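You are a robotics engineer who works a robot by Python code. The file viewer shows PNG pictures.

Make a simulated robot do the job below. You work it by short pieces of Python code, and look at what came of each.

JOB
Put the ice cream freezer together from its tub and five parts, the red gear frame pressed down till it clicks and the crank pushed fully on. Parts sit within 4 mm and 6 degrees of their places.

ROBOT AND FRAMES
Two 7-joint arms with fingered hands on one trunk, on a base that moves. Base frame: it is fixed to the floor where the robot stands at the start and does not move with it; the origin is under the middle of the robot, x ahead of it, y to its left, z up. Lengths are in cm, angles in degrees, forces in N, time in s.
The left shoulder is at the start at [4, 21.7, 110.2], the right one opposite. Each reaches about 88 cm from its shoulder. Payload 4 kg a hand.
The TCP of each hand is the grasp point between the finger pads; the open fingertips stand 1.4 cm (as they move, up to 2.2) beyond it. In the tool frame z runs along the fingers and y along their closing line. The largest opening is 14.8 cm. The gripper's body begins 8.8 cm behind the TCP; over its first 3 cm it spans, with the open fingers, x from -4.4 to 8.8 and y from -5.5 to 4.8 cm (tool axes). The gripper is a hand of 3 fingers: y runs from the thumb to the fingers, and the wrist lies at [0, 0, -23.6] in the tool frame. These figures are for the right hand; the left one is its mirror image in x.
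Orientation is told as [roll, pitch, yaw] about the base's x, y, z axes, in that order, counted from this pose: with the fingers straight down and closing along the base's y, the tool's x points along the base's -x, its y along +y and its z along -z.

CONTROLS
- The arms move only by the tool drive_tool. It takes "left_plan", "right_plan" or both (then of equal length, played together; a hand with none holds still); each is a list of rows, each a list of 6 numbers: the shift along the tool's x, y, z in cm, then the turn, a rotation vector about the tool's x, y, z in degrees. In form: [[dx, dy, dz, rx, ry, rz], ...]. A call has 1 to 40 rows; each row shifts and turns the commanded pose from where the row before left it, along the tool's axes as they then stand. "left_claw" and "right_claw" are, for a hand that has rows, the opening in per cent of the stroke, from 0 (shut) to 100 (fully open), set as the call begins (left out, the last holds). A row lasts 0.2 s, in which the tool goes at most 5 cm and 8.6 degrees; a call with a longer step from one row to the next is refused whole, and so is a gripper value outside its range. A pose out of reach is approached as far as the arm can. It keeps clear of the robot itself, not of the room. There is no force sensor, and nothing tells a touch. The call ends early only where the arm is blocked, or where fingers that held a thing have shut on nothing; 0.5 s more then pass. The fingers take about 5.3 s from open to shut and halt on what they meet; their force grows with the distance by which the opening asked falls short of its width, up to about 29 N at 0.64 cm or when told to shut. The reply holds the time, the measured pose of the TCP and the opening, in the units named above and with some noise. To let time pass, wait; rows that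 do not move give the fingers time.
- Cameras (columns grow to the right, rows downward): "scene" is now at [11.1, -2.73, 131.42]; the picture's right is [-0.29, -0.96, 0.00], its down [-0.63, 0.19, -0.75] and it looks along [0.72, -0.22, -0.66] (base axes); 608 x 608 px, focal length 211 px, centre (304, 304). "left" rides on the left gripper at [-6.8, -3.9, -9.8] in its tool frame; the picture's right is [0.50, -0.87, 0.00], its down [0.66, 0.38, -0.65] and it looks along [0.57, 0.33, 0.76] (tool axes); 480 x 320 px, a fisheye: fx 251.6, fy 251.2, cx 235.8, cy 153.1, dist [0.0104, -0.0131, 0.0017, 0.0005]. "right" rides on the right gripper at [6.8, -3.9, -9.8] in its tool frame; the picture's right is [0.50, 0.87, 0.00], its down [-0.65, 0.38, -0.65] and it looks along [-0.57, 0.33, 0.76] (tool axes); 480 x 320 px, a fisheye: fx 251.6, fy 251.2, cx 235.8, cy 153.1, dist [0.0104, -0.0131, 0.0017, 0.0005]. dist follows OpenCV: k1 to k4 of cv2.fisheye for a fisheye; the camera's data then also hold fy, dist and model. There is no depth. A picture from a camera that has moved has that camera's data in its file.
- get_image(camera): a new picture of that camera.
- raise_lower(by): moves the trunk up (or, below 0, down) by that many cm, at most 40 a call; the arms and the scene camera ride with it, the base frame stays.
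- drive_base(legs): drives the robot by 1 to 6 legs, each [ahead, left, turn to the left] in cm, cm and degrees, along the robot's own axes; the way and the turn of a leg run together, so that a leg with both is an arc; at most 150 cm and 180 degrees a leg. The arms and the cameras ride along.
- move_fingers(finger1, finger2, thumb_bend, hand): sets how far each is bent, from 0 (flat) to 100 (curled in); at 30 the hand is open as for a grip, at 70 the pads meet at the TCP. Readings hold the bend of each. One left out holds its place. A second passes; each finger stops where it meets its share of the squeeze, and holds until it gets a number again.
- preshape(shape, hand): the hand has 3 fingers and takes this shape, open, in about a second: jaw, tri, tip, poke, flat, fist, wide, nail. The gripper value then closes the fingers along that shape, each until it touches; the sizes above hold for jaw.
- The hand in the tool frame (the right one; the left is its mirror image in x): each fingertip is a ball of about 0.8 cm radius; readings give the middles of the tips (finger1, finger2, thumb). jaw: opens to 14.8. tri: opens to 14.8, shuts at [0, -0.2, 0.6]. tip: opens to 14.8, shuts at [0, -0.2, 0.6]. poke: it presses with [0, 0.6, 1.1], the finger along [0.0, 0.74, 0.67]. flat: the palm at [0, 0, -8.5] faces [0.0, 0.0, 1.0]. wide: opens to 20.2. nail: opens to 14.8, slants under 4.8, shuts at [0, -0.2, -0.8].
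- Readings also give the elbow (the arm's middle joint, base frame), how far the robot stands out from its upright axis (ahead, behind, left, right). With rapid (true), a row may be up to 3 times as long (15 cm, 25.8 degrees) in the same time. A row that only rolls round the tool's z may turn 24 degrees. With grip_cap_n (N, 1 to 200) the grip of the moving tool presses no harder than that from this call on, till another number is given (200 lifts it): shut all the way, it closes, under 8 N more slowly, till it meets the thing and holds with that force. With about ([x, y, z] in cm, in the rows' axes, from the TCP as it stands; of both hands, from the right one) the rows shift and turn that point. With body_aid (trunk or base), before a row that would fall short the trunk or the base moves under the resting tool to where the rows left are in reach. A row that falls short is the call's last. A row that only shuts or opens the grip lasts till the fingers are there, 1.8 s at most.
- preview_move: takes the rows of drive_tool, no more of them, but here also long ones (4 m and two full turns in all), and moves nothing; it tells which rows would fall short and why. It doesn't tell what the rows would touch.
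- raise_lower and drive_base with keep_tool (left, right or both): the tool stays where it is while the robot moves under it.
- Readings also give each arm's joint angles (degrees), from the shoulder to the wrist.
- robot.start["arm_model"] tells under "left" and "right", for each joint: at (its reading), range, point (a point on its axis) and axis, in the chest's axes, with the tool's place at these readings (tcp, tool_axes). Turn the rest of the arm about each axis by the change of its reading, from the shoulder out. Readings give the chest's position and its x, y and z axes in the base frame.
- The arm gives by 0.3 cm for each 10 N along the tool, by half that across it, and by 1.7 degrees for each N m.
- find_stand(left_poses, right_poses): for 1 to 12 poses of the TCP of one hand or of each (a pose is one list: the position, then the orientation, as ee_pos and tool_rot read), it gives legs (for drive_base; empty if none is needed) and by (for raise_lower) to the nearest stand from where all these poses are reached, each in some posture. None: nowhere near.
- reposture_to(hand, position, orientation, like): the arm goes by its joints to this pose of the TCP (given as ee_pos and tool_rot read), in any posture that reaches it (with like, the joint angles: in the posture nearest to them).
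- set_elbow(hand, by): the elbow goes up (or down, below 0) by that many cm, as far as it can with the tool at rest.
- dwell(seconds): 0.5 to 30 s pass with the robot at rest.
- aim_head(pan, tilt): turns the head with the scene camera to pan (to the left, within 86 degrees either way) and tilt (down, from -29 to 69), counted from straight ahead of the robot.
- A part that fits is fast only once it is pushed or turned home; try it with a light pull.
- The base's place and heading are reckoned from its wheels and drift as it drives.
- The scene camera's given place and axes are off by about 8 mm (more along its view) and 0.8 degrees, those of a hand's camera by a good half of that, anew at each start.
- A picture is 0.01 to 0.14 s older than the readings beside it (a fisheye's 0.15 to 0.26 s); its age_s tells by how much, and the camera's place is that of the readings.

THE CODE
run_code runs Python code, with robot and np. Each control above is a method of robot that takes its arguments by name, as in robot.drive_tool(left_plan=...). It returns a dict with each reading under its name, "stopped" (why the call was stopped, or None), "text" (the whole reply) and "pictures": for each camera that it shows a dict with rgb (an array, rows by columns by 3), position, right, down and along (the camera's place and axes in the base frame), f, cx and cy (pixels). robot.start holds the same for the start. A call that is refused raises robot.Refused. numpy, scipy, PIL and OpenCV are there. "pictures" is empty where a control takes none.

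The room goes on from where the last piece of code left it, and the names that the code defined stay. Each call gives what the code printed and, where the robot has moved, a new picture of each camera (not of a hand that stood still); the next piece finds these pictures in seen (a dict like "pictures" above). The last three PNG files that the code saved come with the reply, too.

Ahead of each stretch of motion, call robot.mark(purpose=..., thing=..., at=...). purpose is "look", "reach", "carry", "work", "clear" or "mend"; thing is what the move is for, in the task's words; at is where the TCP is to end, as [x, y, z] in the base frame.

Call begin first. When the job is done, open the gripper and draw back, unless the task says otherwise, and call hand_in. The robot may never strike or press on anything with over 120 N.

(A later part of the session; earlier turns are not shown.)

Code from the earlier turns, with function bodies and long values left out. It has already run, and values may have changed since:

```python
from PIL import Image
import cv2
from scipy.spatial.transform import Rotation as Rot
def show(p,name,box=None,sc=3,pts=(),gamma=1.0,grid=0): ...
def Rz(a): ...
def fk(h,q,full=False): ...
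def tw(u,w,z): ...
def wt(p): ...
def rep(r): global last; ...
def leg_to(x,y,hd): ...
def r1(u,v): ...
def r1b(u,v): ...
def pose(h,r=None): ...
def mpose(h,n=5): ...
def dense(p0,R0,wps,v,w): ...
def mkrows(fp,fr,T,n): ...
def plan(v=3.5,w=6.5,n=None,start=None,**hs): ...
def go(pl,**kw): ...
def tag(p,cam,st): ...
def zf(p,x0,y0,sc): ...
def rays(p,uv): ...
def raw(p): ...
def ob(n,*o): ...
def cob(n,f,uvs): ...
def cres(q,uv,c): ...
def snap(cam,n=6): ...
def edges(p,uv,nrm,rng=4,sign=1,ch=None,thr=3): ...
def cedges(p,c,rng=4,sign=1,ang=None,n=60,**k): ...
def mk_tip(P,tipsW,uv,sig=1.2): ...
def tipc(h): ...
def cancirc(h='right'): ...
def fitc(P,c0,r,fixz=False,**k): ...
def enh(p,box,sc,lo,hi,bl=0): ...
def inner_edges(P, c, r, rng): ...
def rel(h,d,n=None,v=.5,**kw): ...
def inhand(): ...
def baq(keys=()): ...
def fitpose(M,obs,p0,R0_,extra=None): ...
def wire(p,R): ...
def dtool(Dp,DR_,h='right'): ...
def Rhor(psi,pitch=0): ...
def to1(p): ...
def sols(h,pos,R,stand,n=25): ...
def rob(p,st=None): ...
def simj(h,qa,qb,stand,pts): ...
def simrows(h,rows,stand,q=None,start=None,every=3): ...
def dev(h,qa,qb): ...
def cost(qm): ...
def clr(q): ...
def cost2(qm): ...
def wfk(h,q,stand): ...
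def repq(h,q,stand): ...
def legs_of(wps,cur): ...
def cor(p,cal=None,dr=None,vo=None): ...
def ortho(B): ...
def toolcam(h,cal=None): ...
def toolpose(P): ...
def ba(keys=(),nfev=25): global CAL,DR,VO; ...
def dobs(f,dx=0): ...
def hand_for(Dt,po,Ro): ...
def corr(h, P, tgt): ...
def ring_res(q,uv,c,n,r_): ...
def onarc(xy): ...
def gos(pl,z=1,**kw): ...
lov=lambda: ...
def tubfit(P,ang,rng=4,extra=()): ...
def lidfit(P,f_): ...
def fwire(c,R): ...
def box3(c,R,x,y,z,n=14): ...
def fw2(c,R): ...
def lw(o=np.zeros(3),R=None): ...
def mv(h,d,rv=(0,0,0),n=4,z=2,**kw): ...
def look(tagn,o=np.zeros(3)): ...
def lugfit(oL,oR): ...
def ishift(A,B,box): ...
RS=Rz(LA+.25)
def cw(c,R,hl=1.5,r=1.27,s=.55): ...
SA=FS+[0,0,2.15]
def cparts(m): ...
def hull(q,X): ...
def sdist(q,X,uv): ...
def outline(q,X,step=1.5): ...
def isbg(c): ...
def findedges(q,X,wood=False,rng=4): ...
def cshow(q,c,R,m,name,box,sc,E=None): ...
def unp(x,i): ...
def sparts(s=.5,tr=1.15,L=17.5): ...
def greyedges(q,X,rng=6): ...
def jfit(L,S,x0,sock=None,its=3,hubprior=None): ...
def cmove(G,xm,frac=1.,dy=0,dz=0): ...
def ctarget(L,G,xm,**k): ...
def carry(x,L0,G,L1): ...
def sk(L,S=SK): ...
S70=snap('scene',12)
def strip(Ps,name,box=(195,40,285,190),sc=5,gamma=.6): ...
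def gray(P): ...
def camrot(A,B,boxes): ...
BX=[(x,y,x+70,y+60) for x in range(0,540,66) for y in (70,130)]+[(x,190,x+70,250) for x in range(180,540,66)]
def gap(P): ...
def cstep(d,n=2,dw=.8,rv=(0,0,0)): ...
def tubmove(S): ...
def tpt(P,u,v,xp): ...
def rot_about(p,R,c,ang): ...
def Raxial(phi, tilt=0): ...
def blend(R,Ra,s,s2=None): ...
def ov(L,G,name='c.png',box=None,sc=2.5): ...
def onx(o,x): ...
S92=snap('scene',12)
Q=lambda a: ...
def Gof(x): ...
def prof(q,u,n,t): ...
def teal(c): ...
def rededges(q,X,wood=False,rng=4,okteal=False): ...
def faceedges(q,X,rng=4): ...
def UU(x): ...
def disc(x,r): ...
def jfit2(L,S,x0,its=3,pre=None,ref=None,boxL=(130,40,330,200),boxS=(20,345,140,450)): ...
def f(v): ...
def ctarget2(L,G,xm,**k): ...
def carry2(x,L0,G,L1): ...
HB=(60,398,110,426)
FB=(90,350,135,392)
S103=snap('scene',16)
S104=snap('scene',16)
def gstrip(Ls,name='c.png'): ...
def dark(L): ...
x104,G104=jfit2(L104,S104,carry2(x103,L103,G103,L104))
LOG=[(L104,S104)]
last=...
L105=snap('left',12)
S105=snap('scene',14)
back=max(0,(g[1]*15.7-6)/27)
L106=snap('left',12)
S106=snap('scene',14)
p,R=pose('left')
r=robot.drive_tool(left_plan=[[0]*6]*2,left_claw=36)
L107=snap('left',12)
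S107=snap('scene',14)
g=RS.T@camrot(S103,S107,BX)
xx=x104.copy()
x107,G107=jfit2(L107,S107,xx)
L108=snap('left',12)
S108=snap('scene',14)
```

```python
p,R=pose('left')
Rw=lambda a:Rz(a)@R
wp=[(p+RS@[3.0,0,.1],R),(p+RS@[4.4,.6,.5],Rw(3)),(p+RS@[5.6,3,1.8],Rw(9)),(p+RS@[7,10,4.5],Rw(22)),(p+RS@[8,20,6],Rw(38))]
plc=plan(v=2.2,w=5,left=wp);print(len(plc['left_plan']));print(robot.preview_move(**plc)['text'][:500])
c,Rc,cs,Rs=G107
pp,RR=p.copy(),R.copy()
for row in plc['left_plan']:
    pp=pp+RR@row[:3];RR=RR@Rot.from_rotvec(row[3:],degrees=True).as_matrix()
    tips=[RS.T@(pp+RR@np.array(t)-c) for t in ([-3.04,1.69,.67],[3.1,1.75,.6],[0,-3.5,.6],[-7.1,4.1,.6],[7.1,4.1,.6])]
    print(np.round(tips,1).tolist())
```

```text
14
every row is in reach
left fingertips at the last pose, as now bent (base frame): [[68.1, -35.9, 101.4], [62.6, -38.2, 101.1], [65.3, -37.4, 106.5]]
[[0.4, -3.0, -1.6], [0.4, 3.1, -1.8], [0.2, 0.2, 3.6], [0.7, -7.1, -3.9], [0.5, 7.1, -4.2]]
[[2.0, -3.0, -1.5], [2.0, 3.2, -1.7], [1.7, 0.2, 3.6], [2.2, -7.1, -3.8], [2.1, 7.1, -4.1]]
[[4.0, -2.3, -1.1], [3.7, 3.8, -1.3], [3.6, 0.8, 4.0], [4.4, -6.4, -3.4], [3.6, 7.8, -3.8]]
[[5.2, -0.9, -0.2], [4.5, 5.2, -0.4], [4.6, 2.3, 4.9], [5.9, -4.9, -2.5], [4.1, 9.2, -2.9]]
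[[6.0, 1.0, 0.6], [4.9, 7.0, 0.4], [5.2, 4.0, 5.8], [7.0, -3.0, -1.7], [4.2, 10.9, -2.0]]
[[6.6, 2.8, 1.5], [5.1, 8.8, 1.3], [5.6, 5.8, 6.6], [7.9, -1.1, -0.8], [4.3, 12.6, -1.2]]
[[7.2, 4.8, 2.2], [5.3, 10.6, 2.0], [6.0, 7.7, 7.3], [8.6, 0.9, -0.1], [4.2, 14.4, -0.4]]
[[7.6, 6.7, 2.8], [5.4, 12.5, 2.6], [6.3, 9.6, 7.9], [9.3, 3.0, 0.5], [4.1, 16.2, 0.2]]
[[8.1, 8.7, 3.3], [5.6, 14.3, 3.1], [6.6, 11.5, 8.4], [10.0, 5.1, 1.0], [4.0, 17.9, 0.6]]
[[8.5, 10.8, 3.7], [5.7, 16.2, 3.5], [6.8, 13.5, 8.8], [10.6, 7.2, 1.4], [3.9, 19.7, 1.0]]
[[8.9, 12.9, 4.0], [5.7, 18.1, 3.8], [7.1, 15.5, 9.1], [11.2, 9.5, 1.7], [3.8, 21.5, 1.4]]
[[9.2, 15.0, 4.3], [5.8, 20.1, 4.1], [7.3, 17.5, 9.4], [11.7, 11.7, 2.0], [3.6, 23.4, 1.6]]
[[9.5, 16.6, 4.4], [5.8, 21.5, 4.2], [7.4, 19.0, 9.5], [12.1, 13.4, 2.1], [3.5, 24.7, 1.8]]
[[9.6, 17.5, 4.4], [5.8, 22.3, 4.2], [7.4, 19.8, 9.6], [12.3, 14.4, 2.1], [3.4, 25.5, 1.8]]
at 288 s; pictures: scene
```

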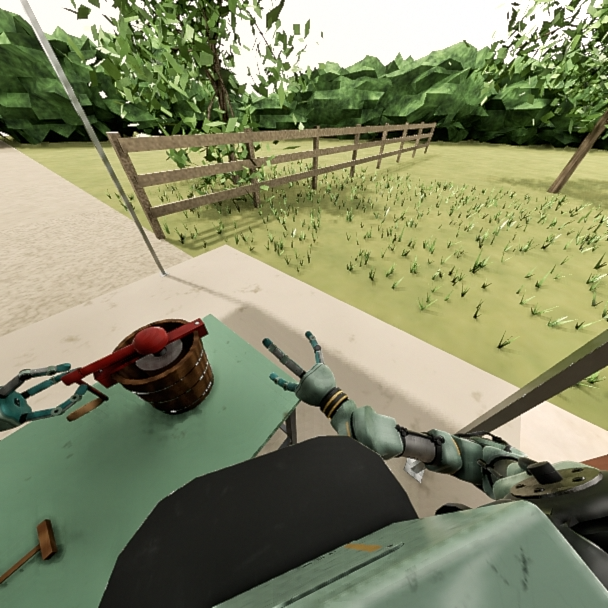

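```python
robot.mark(purpose='clear',thing='crank',at=[float(v) for v in wp[-1][0]])
go(plc,left_claw=100);rep(robot.dwell(seconds=.6))
L109=snap('left',12);S109=snap('scene',14);R109=snap('right',8)
print('scene handle',ishift(S108,S109,(66,404,108,424)),'frame',ishift(S108,S109,FB))
show(cor(L109),'a.png',None,3,gamma=.7);show(cor(S109),'b.png',(45,305,235,435),7,gamma=.7);show(cor(R109),'c.png',(280,0,480,140),5,gamma=.6)
```

```text
stopped: None t 291.2 base [15.34, -45.69, -42.7] chest [15.46, -45.51, 123.3]
  left [65.27, -36.72, 103.21] [-87.0, -1.6, 23.1] w 14.73 q [-46.1, 28.5, 49.7, 128.4, -70.4, 47.2, -81.3] elbow [30.63, -3.67, 100.48]
  right [41.61, -79.96, 99.92] [-75.6, -89.5, 57.8] w 14.74 q [7.3, 37.7, -52.5, 139.0, 125.4, 53.7, 138.1] elbow [-5.55, -83.05, 93.33]
stopped: None t 291.8 base [15.34, -45.69, -42.7] chest [15.47, -45.51, 123.3]
  left [65.24, -36.72, 103.21] [-87.1, -1.6, 23.0] w 14.73 q [-46.1, 28.5, 49.7, 128.3, -70.3, 47.3, -81.4] elbow [30.57, -3.61, 100.2]
  right [41.62, -79.96, 99.92] [-75.6, -89.5, 57.8] w 14.74 q [7.3, 37.7, -52.5, 139.0, 125.4, 53.7, 138.1] elbow [-5.55, -83.05, 93.33]
scene handle [ 0.57 -0.31] frame [0.51 0.03]
at 292 s; pictures: scene, right, left, a.png, b.png, c.png
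```

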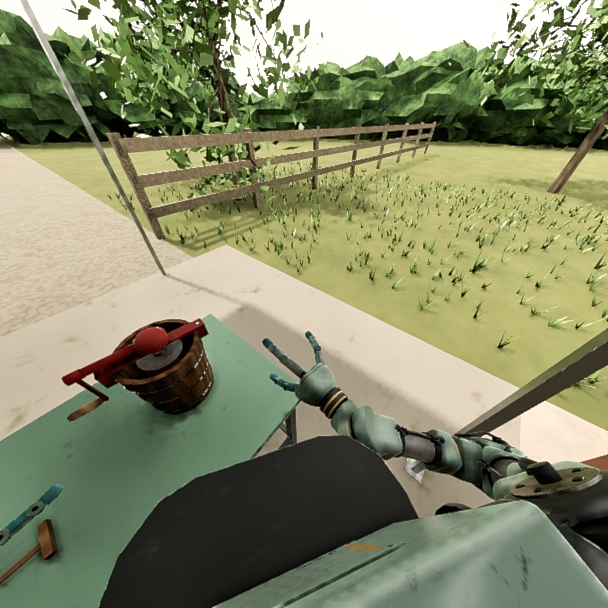

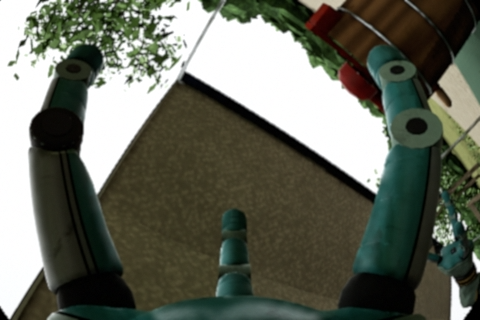

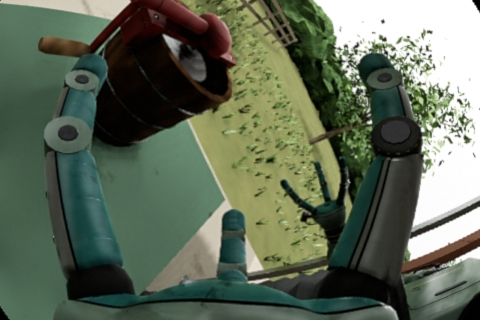

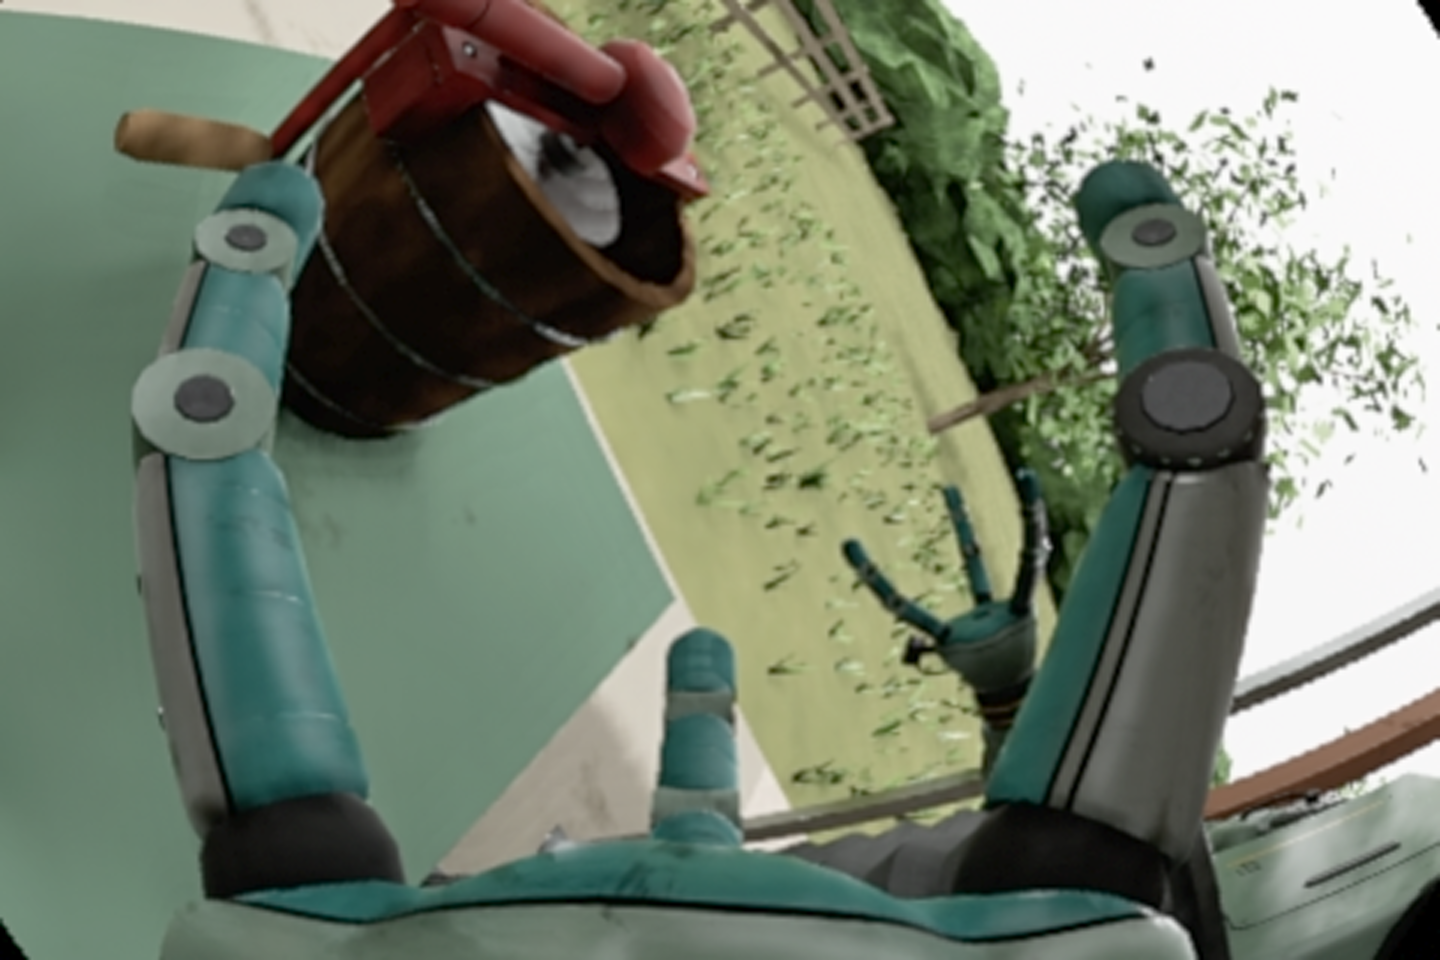

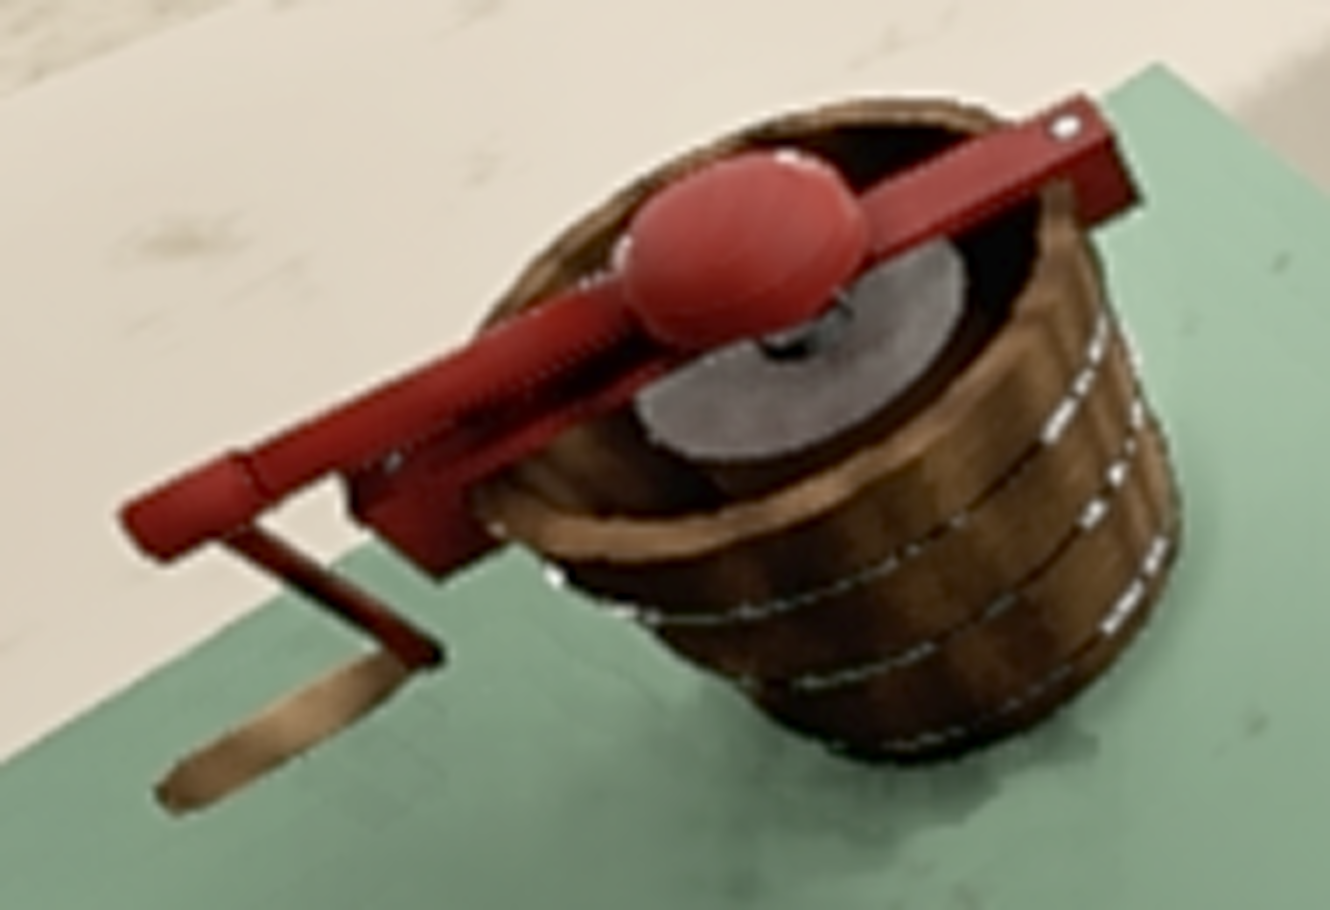

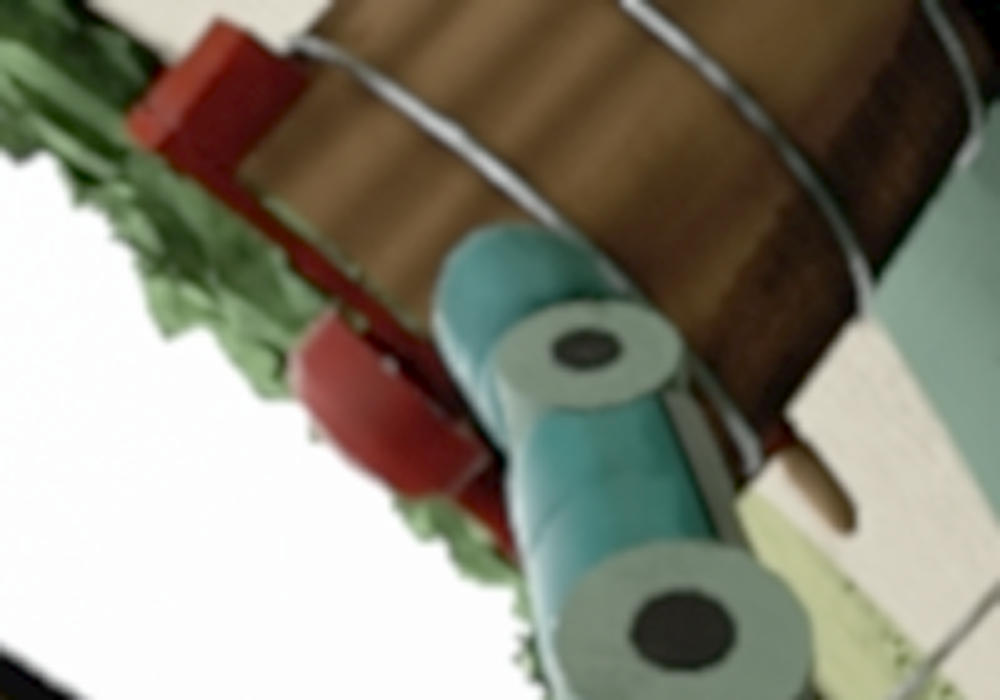

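```python
import re
names=sorted([k for k,v in globals().items() if re.fullmatch(r'S\d+[a-z]?',k) and isinstance(v,dict) and 'rgb' in v],key=lambda k:int(re.sub(r'\D','',k)))
HOU=(130,322,172,358);TUB=(135,378,216,416);RIM=(172,345,216,385);ENDL=(78,362,112,380)
for k in names:
    if int(re.sub(r'\D','',k))<66: continue
    S=globals()[k]
    try:
        g=RS.T@camrot(S92,S,BX)
        print(k,'up %.1f push %.1f'%(g[0]*20,g[1]*15.7),'housing',ishift(S92,S,HOU),'tub',ishift(S92,S,TUB),'rim',ishift(S92,S,RIM),'bar',ishift(S92,S,FB))
    except Exception as e: print(k,'-')
```

```text
S68 up 3.1 push -1.7 housing [-0.33  0.43] tub [-0.31  0.66] rim [-0.09 -0.03] bar [-0.77  0.93]
S69 up 4.6 push -4.5 housing [-0.67  0.2 ] tub [-0.49  0.46] rim [-0.23 -0.24] bar [-1.11  0.63]
S70 up 4.8 push -4.4 housing [-0.69  0.2 ] tub [-0.49  0.43] rim [-0.23 -0.24] bar [-1.11  0.65]
S71 up 0.7 push 1.2 housing [-0.61  0.26] tub [-0.44  0.34] rim [-0.19 -0.19] bar [-0.81  0.48]
S72 up -0.7 push -2.9 housing [-0.66  0.23] tub [-0.42  0.26] rim [-0.25 -0.15] bar [-1.03  0.58]
S73 up -0.0 push -2.3 housing [-0.57  0.18] tub [-0.51  0.37] rim [-0.29 -0.04] bar [-1.01  0.56]
S74 up 1.3 push 2.5 housing [-0.43  0.18] tub [-0.44  0.34] rim [-0.19 -0.05] bar [-0.74  0.47]
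S75 up -1.7 push 12.7 housing [-0.17 -0.02] tub [-0.27  0.18] rim [-0.05 -0.31] bar [-0.4   0.27]
S76 up -6.9 push 24.2 housing [ 0.16 -0.14] tub [ 0.   -0.02] rim [ 0.03 -0.05] bar [-0.02  0.05]
S77 up 1.3 push -10.9 housing [-0.72  0.22] tub [-0.75  0.74] rim [-0.36 -0.1 ] bar [-1.24  0.72]
S78 up 2.4 push -10.8 housing [-0.71  0.2 ] tub [-0.63  0.57] rim [-0.28 -0.25] bar [-1.13  0.72]
S79 up 3.1 push -11.7 housing [-0.71  0.24] tub [-0.74  0.74] rim [-0.29 -0.22] bar [-1.24  0.73]
S80 up 2.6 push -11.9 housing [-0.73  0.24] tub [-0.72  0.73] rim [-0.27 -0.22] bar [-1.22  0.75]
S81 up 6.4 push -11.7 housing [-0.77  0.27] tub [-0.76  0.79] rim [-0.29 -0.12] bar [-1.24  0.77]
S82 up 5.1 push -4.8 housing [-0.65  0.19] tub [-0.45  0.41] rim [-0.29 -0.21] bar [-1.1   0.65]
S83 up 0.9 push -1.5 housing [-0.14  0.98] tub [-0.18  1.13] rim [0.11 0.46] bar [-0.2   1.35]
S84 up -8.2 push 18.2 housing [0.46 0.72] tub [0.08 0.73] rim [0.25 0.53] bar [0.45 0.92]
S85 up -11.6 push 31.0 housing [0.97 0.33] tub [ 1.01 -0.34] rim [ 0.94 -0.08] bar [ 1.61 -0.04]
S86 up 2.9 push 0.8 housing [0.25 0.63] tub [0.34 0.35] rim [0.16 0.48] bar [0.52 0.65]
S87 up 3.0 push -5.8 housing [0.22 0.6 ] tub [0.13 0.57] rim [0.2  0.33] bar [0.37 0.71]
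S88 up 3.7 push 7.1 housing [0.51 0.51] tub [0.35 0.21] rim [0.62 0.03] bar [0.86 0.47]
S89 up -2.1 push -3.0 housing [0.23 0.65] tub [0.32 0.34] rim [0.21 0.39] bar [0.55 0.62]
S90 up -1.8 push -2.6 housing [0.23 0.65] tub [0.34 0.33] rim [0.22 0.2 ] bar [0.52 0.62]
S91 up -0.1 push 0.5 housing [0.04 0.12] tub [0.05 0.02] rim [0.03 0.06] bar [0.09 0.04]
S92 up -0.0 push -0.0 housing [0. 0.] tub [-0. -0.] rim [-0.  0.] bar [-0. -0.]
S93 up 1.5 push -6.6 housing [-0.15  0.09] tub [-0.14  0.09] rim [ 0.05 -0.37] bar [-0.19  0.17]
S94 up 6.5 push -4.1 housing [-0.06  0.02] tub [-0.02 -0.02] rim [0.   0.05] bar [-0.05  0.07]
S96 up 2.6 push 0.8 housing [-0.03 -0.01] tub [-0.    0.03] rim [0.02 0.03] bar [-0.01  0.02]
S97 up 2.3 push 0.7 housing [-0.01 -0.02] tub [0.03 0.02] rim [0.03 0.03] bar [0.01 0.03]
S98 up -2.0 push 3.5 housing [ 0.09 -0.03] tub [ 0.08 -0.05] rim [ 0.04 -0.03] bar [ 0.1  -0.07]
S99 up 0.5 push 19.0 housing [ 0.38 -0.25] tub [ 0.33 -0.37] rim [ 0.25 -0.26] bar [ 0.71 -0.6 ]
S100 up 0.1 push 25.8 housing [ 0.53 -0.38] tub [ 0.62 -0.82] rim [ 0.59 -0.47] bar [ 0.98 -0.98]
S101 up 6.7 push -2.3 housing [-0.07 -0.16] tub [-0.04 -0.15] rim [ 0.1  -0.33] bar [ 0.01 -0.37]
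S102 up 1.0 push -0.4 housing [-0.01 -0.11] tub [ 0.09 -0.27] rim [ 0.1  -0.32] bar [ 0.03 -0.35]
S103 up 2.9 push 0.3 housing [-0.02 -0.12] tub [ 0.08 -0.26] rim [ 0.09 -0.35] bar [-0.01 -0.35]
S104 up 1.9 push 1.0 housing [ 0.05 -0.16] tub [ 0.06 -0.27] rim [ 0.06 -0.32] bar [-0.05 -0.32]
S105 up -3.0 push 30.2 housing [ 1.5  -1.14] tub [ 0.98 -1.34] rim [ 1.11 -0.9 ] bar [ 1.68 -1.79]
S106 up 1.0 push 10.7 housing [ 0.19 -0.23] tub [ 0.29 -0.55] rim [ 0.13 -0.08] bar [ 0.67 -0.75]
S107 up 0.1 push -1.1 housing [ 0.25 -0.26] tub [ 0.28 -0.47] rim [ 0.11 -0.39] bar [ 0.39 -0.65]
S108 up 0.1 push -0.9 housing [ 0.23 -0.26] tub [ 0.28 -0.45] rim [ 0.09 -0.34] bar [ 0.37 -0.64]
S109 up -18.9 push 1.3 housing [ 0.33 -0.05] tub [ 0.22 -0.32] rim [ 0.08 -0.04] bar [ 0.84 -0.58]
at 292 s; pictures: none, as the robot has not moved
```

```python
for i in range(68,96):
    L=globals().get('L%d'%i);S=globals().get('S%d'%i)
    if L is None or S is None: continue
    pt,Rt=toolpose(L);g=RS.T@camrot(S70 if i<91 else S92,S,BX)
    try: gp=gap(L)
    except Exception: gp=None
    xs=globals().get('x%d'%i)
    print(i,'tcp',RS.T@(pt-SA),'gap',gp,'g',g,'F %.1f'%(g[1]*15.7),None if xs is None else np.round(xs[:6],1))
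ims=[]
for i in (70,72,73,74,76,77,78,79,80,81,82,83,85,86,87,88):
    L=globals()['L%d'%i];im=cv2.resize((255*(np.asarray(L['rgb'])[0:200,170:440]/255.)**.7).astype(np.uint8),None,fx=1.5,fy=1.5,interpolation=cv2.INTER_CUBIC).copy();cv2.putText(im,str(i),(5,20),0,.7,(255,255,0),2);ims.append(im)
Image.fromarray(np.vstack([np.hstack(ims[k:k+4]) for k in range(0,16,4)])).save('a.png')
```

```text
68 tcp [22.2  -0.16  0.76] gap (np.float64(100.74), np.float64(111.36), np.float64(10.62)) g [-0.03  0.21  0.11] F 3.3 [21.9  0.1  0.5 -3.9  0.9 -3.5]
69 tcp [20.33 -0.52  0.4 ] gap (np.float64(100.54), np.float64(111.12), np.float64(10.58)) g [ 0.02  0.01 -0.01] F 0.2 [20.  -0.3  0.1  0.3  0.8 -0.1]
70 tcp [19.61 -0.35  0.24] gap (np.float64(106.48), np.float64(114.0), np.float64(7.52)) g [ 0.  0. -0.] F 0.0 [19.2 -0.1 -0.1  0.4  0.3  0.4]
71 tcp [18.95 -0.33  0.47] gap (np.float64(108.48), np.float64(118.54), np.float64(10.06)) g [-0.04  0.39  0.26] F 6.1 [18.6 -0.   0.2 -0.2  2.8  1. ]
72 tcp [18.22 -0.32  0.4 ] gap (np.float64(107.78), np.float64(118.04), np.float64(10.26)) g [-0.13  0.16  0.16] F 2.5 [17.8 -0.   0.2  0.1  2.3  0.8]
73 tcp [17.36 -0.32  0.38] gap (np.float64(107.3), np.float64(118.24), np.float64(10.94)) g [-0.1   0.2   0.16] F 3.1 [16.9 -0.   0.2 -0.5  2.4  0.6]
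74 tcp [16.77 -0.37  0.49] gap (np.float64(115.36), np.float64(122.44), np.float64(7.08)) g [-0.07  0.48  0.36] F 7.6 None
75 tcp [16.95 -0.29  0.47] gap (np.float64(116.48), np.float64(122.94), np.float64(6.46)) g [0.04 1.14 0.68] F 17.9 None
76 tcp [16.71 -0.2   0.43] gap (np.float64(117.72), np.float64(124.42), np.float64(6.7)) g [-0.17  2.03  1.22] F 31.8 None
77 tcp [17.04 -0.24  0.39] gap (np.float64(115.48), np.float64(122.86), np.float64(7.38)) g [-0.2  -0.39 -0.13] F -6.1 None
78 tcp [17.08 -0.25  0.38] gap (np.float64(113.92), np.float64(122.62), np.float64(8.7)) g [-0.21 -0.44 -0.07] F -6.9 None
79 tcp [17.24 -0.24  0.39] gap (np.float64(110.18), np.float64(121.3), np.float64(11.12)) g [-0.18 -0.52 -0.15] F -8.1 None
80 tcp [17.74 -0.28  0.34] gap (np.float64(106.2), np.float64(113.44), np.float64(7.24)) g [-0.17 -0.49 -0.15] F -7.8 None
81 tcp [18.56 -0.25  0.38] gap (np.float64(107.72), np.float64(117.66), np.float64(9.94)) g [-0.12 -0.55 -0.23] F -8.7 [18.2 -0.   0.2 -1.   2.   0.2]
82 tcp [19.54 -0.18  0.32] gap (np.float64(108.64), np.float64(117.92), np.float64(9.28)) g [ 0.03 -0.01 -0.03] F -0.1 [19.2  0.1  0.1 -1.3  2.   0.8]
83 tcp [18.42 -0.37  0.48] gap (np.float64(108.98), np.float64(117.8), np.float64(8.82)) g [-0.01  0.27  0.14] F 4.2 [18.1 -0.1  0.2 -0.1  1.2  0.2]
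84 tcp [16.86 -0.37  0.44] gap (np.float64(118.06), np.float64(124.18), np.float64(6.12)) g [-0.18  1.58  0.96] F 24.8 None
85 tcp [16.42 -0.37  0.32] gap (np.float64(121.9), np.float64(127.6), np.float64(5.7)) g [-0.42  2.47  1.44] F 38.7 None
86 tcp [16.75 -0.45  0.4 ] gap (np.float64(119.34), np.float64(125.78), np.float64(6.44)) g [0.02 0.38 0.13] F 5.9 None
87 tcp [16.74 -0.33  0.33] gap (np.float64(116.56), np.float64(125.18), np.float64(8.62)) g [-0.1  -0.04  0.01] F -0.7 None
88 tcp [16.67 -0.39  0.42] gap (np.float64(119.26), np.float64(125.82), np.float64(6.56)) g [-0.02  0.71  0.51] F 11.1 None
89 tcp [16.4  -0.31  0.36] gap (np.float64(123.64), np.float64(130.3), np.float64(6.66)) g [-0.16  0.17  0.2 ] F 2.7 [16.4 -0.3  0.1 -5.9  1.  -1. ]
90 tcp [16.38 -0.3   0.36] gap (np.float64(124.16), np.float64(130.36), np.float64(6.2)) g [-0.19  0.17  0.19] F 2.7 [16.4 -0.3  0.2 -6.   0.8 -1.1]
91 tcp [19.85 -0.43  0.  ] gap (np.float64(103.12), np.float64(125.0), np.float64(21.88)) g [-0.01  0.03 -0.03] F 0.5 None
92 tcp [17.39 -0.07  0.02] gap (np.float64(125.34), np.float64(129.1), np.float64(3.76)) g [-0. -0. -0.] F -0.0 None
93 tcp [17.09 -0.32  0.2 ] gap (np.float64(111.46), np.float64(131.12), np.float64(19.66)) g [ 0.08 -0.42 -0.4 ] F -6.6 None
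94 tcp [18.88 -0.32  0.11] gap (np.float64(98.0), np.float64(133.98), np.float64(35.98)) g [ 0.32 -0.26 -0.06] F -4.1 None
at 292 s; pictures: a.png
```

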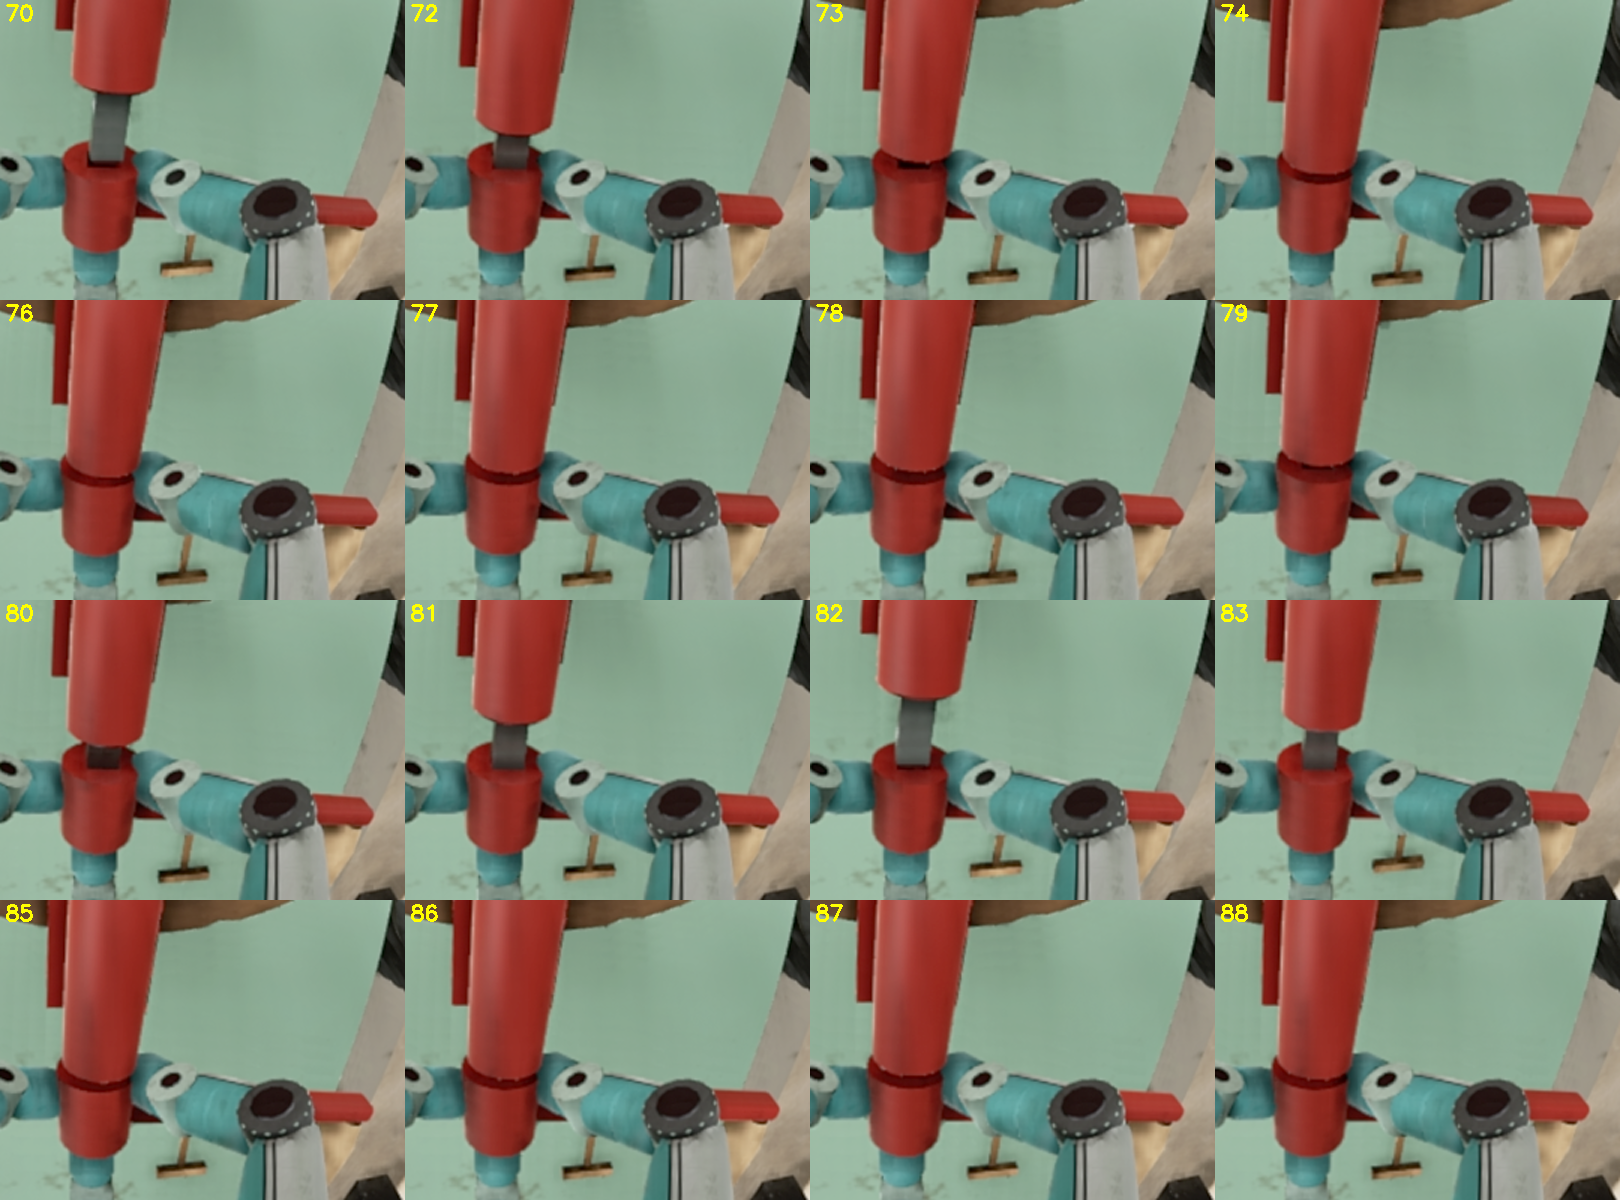

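Request:
hand_in()

```text
Handed in.
```

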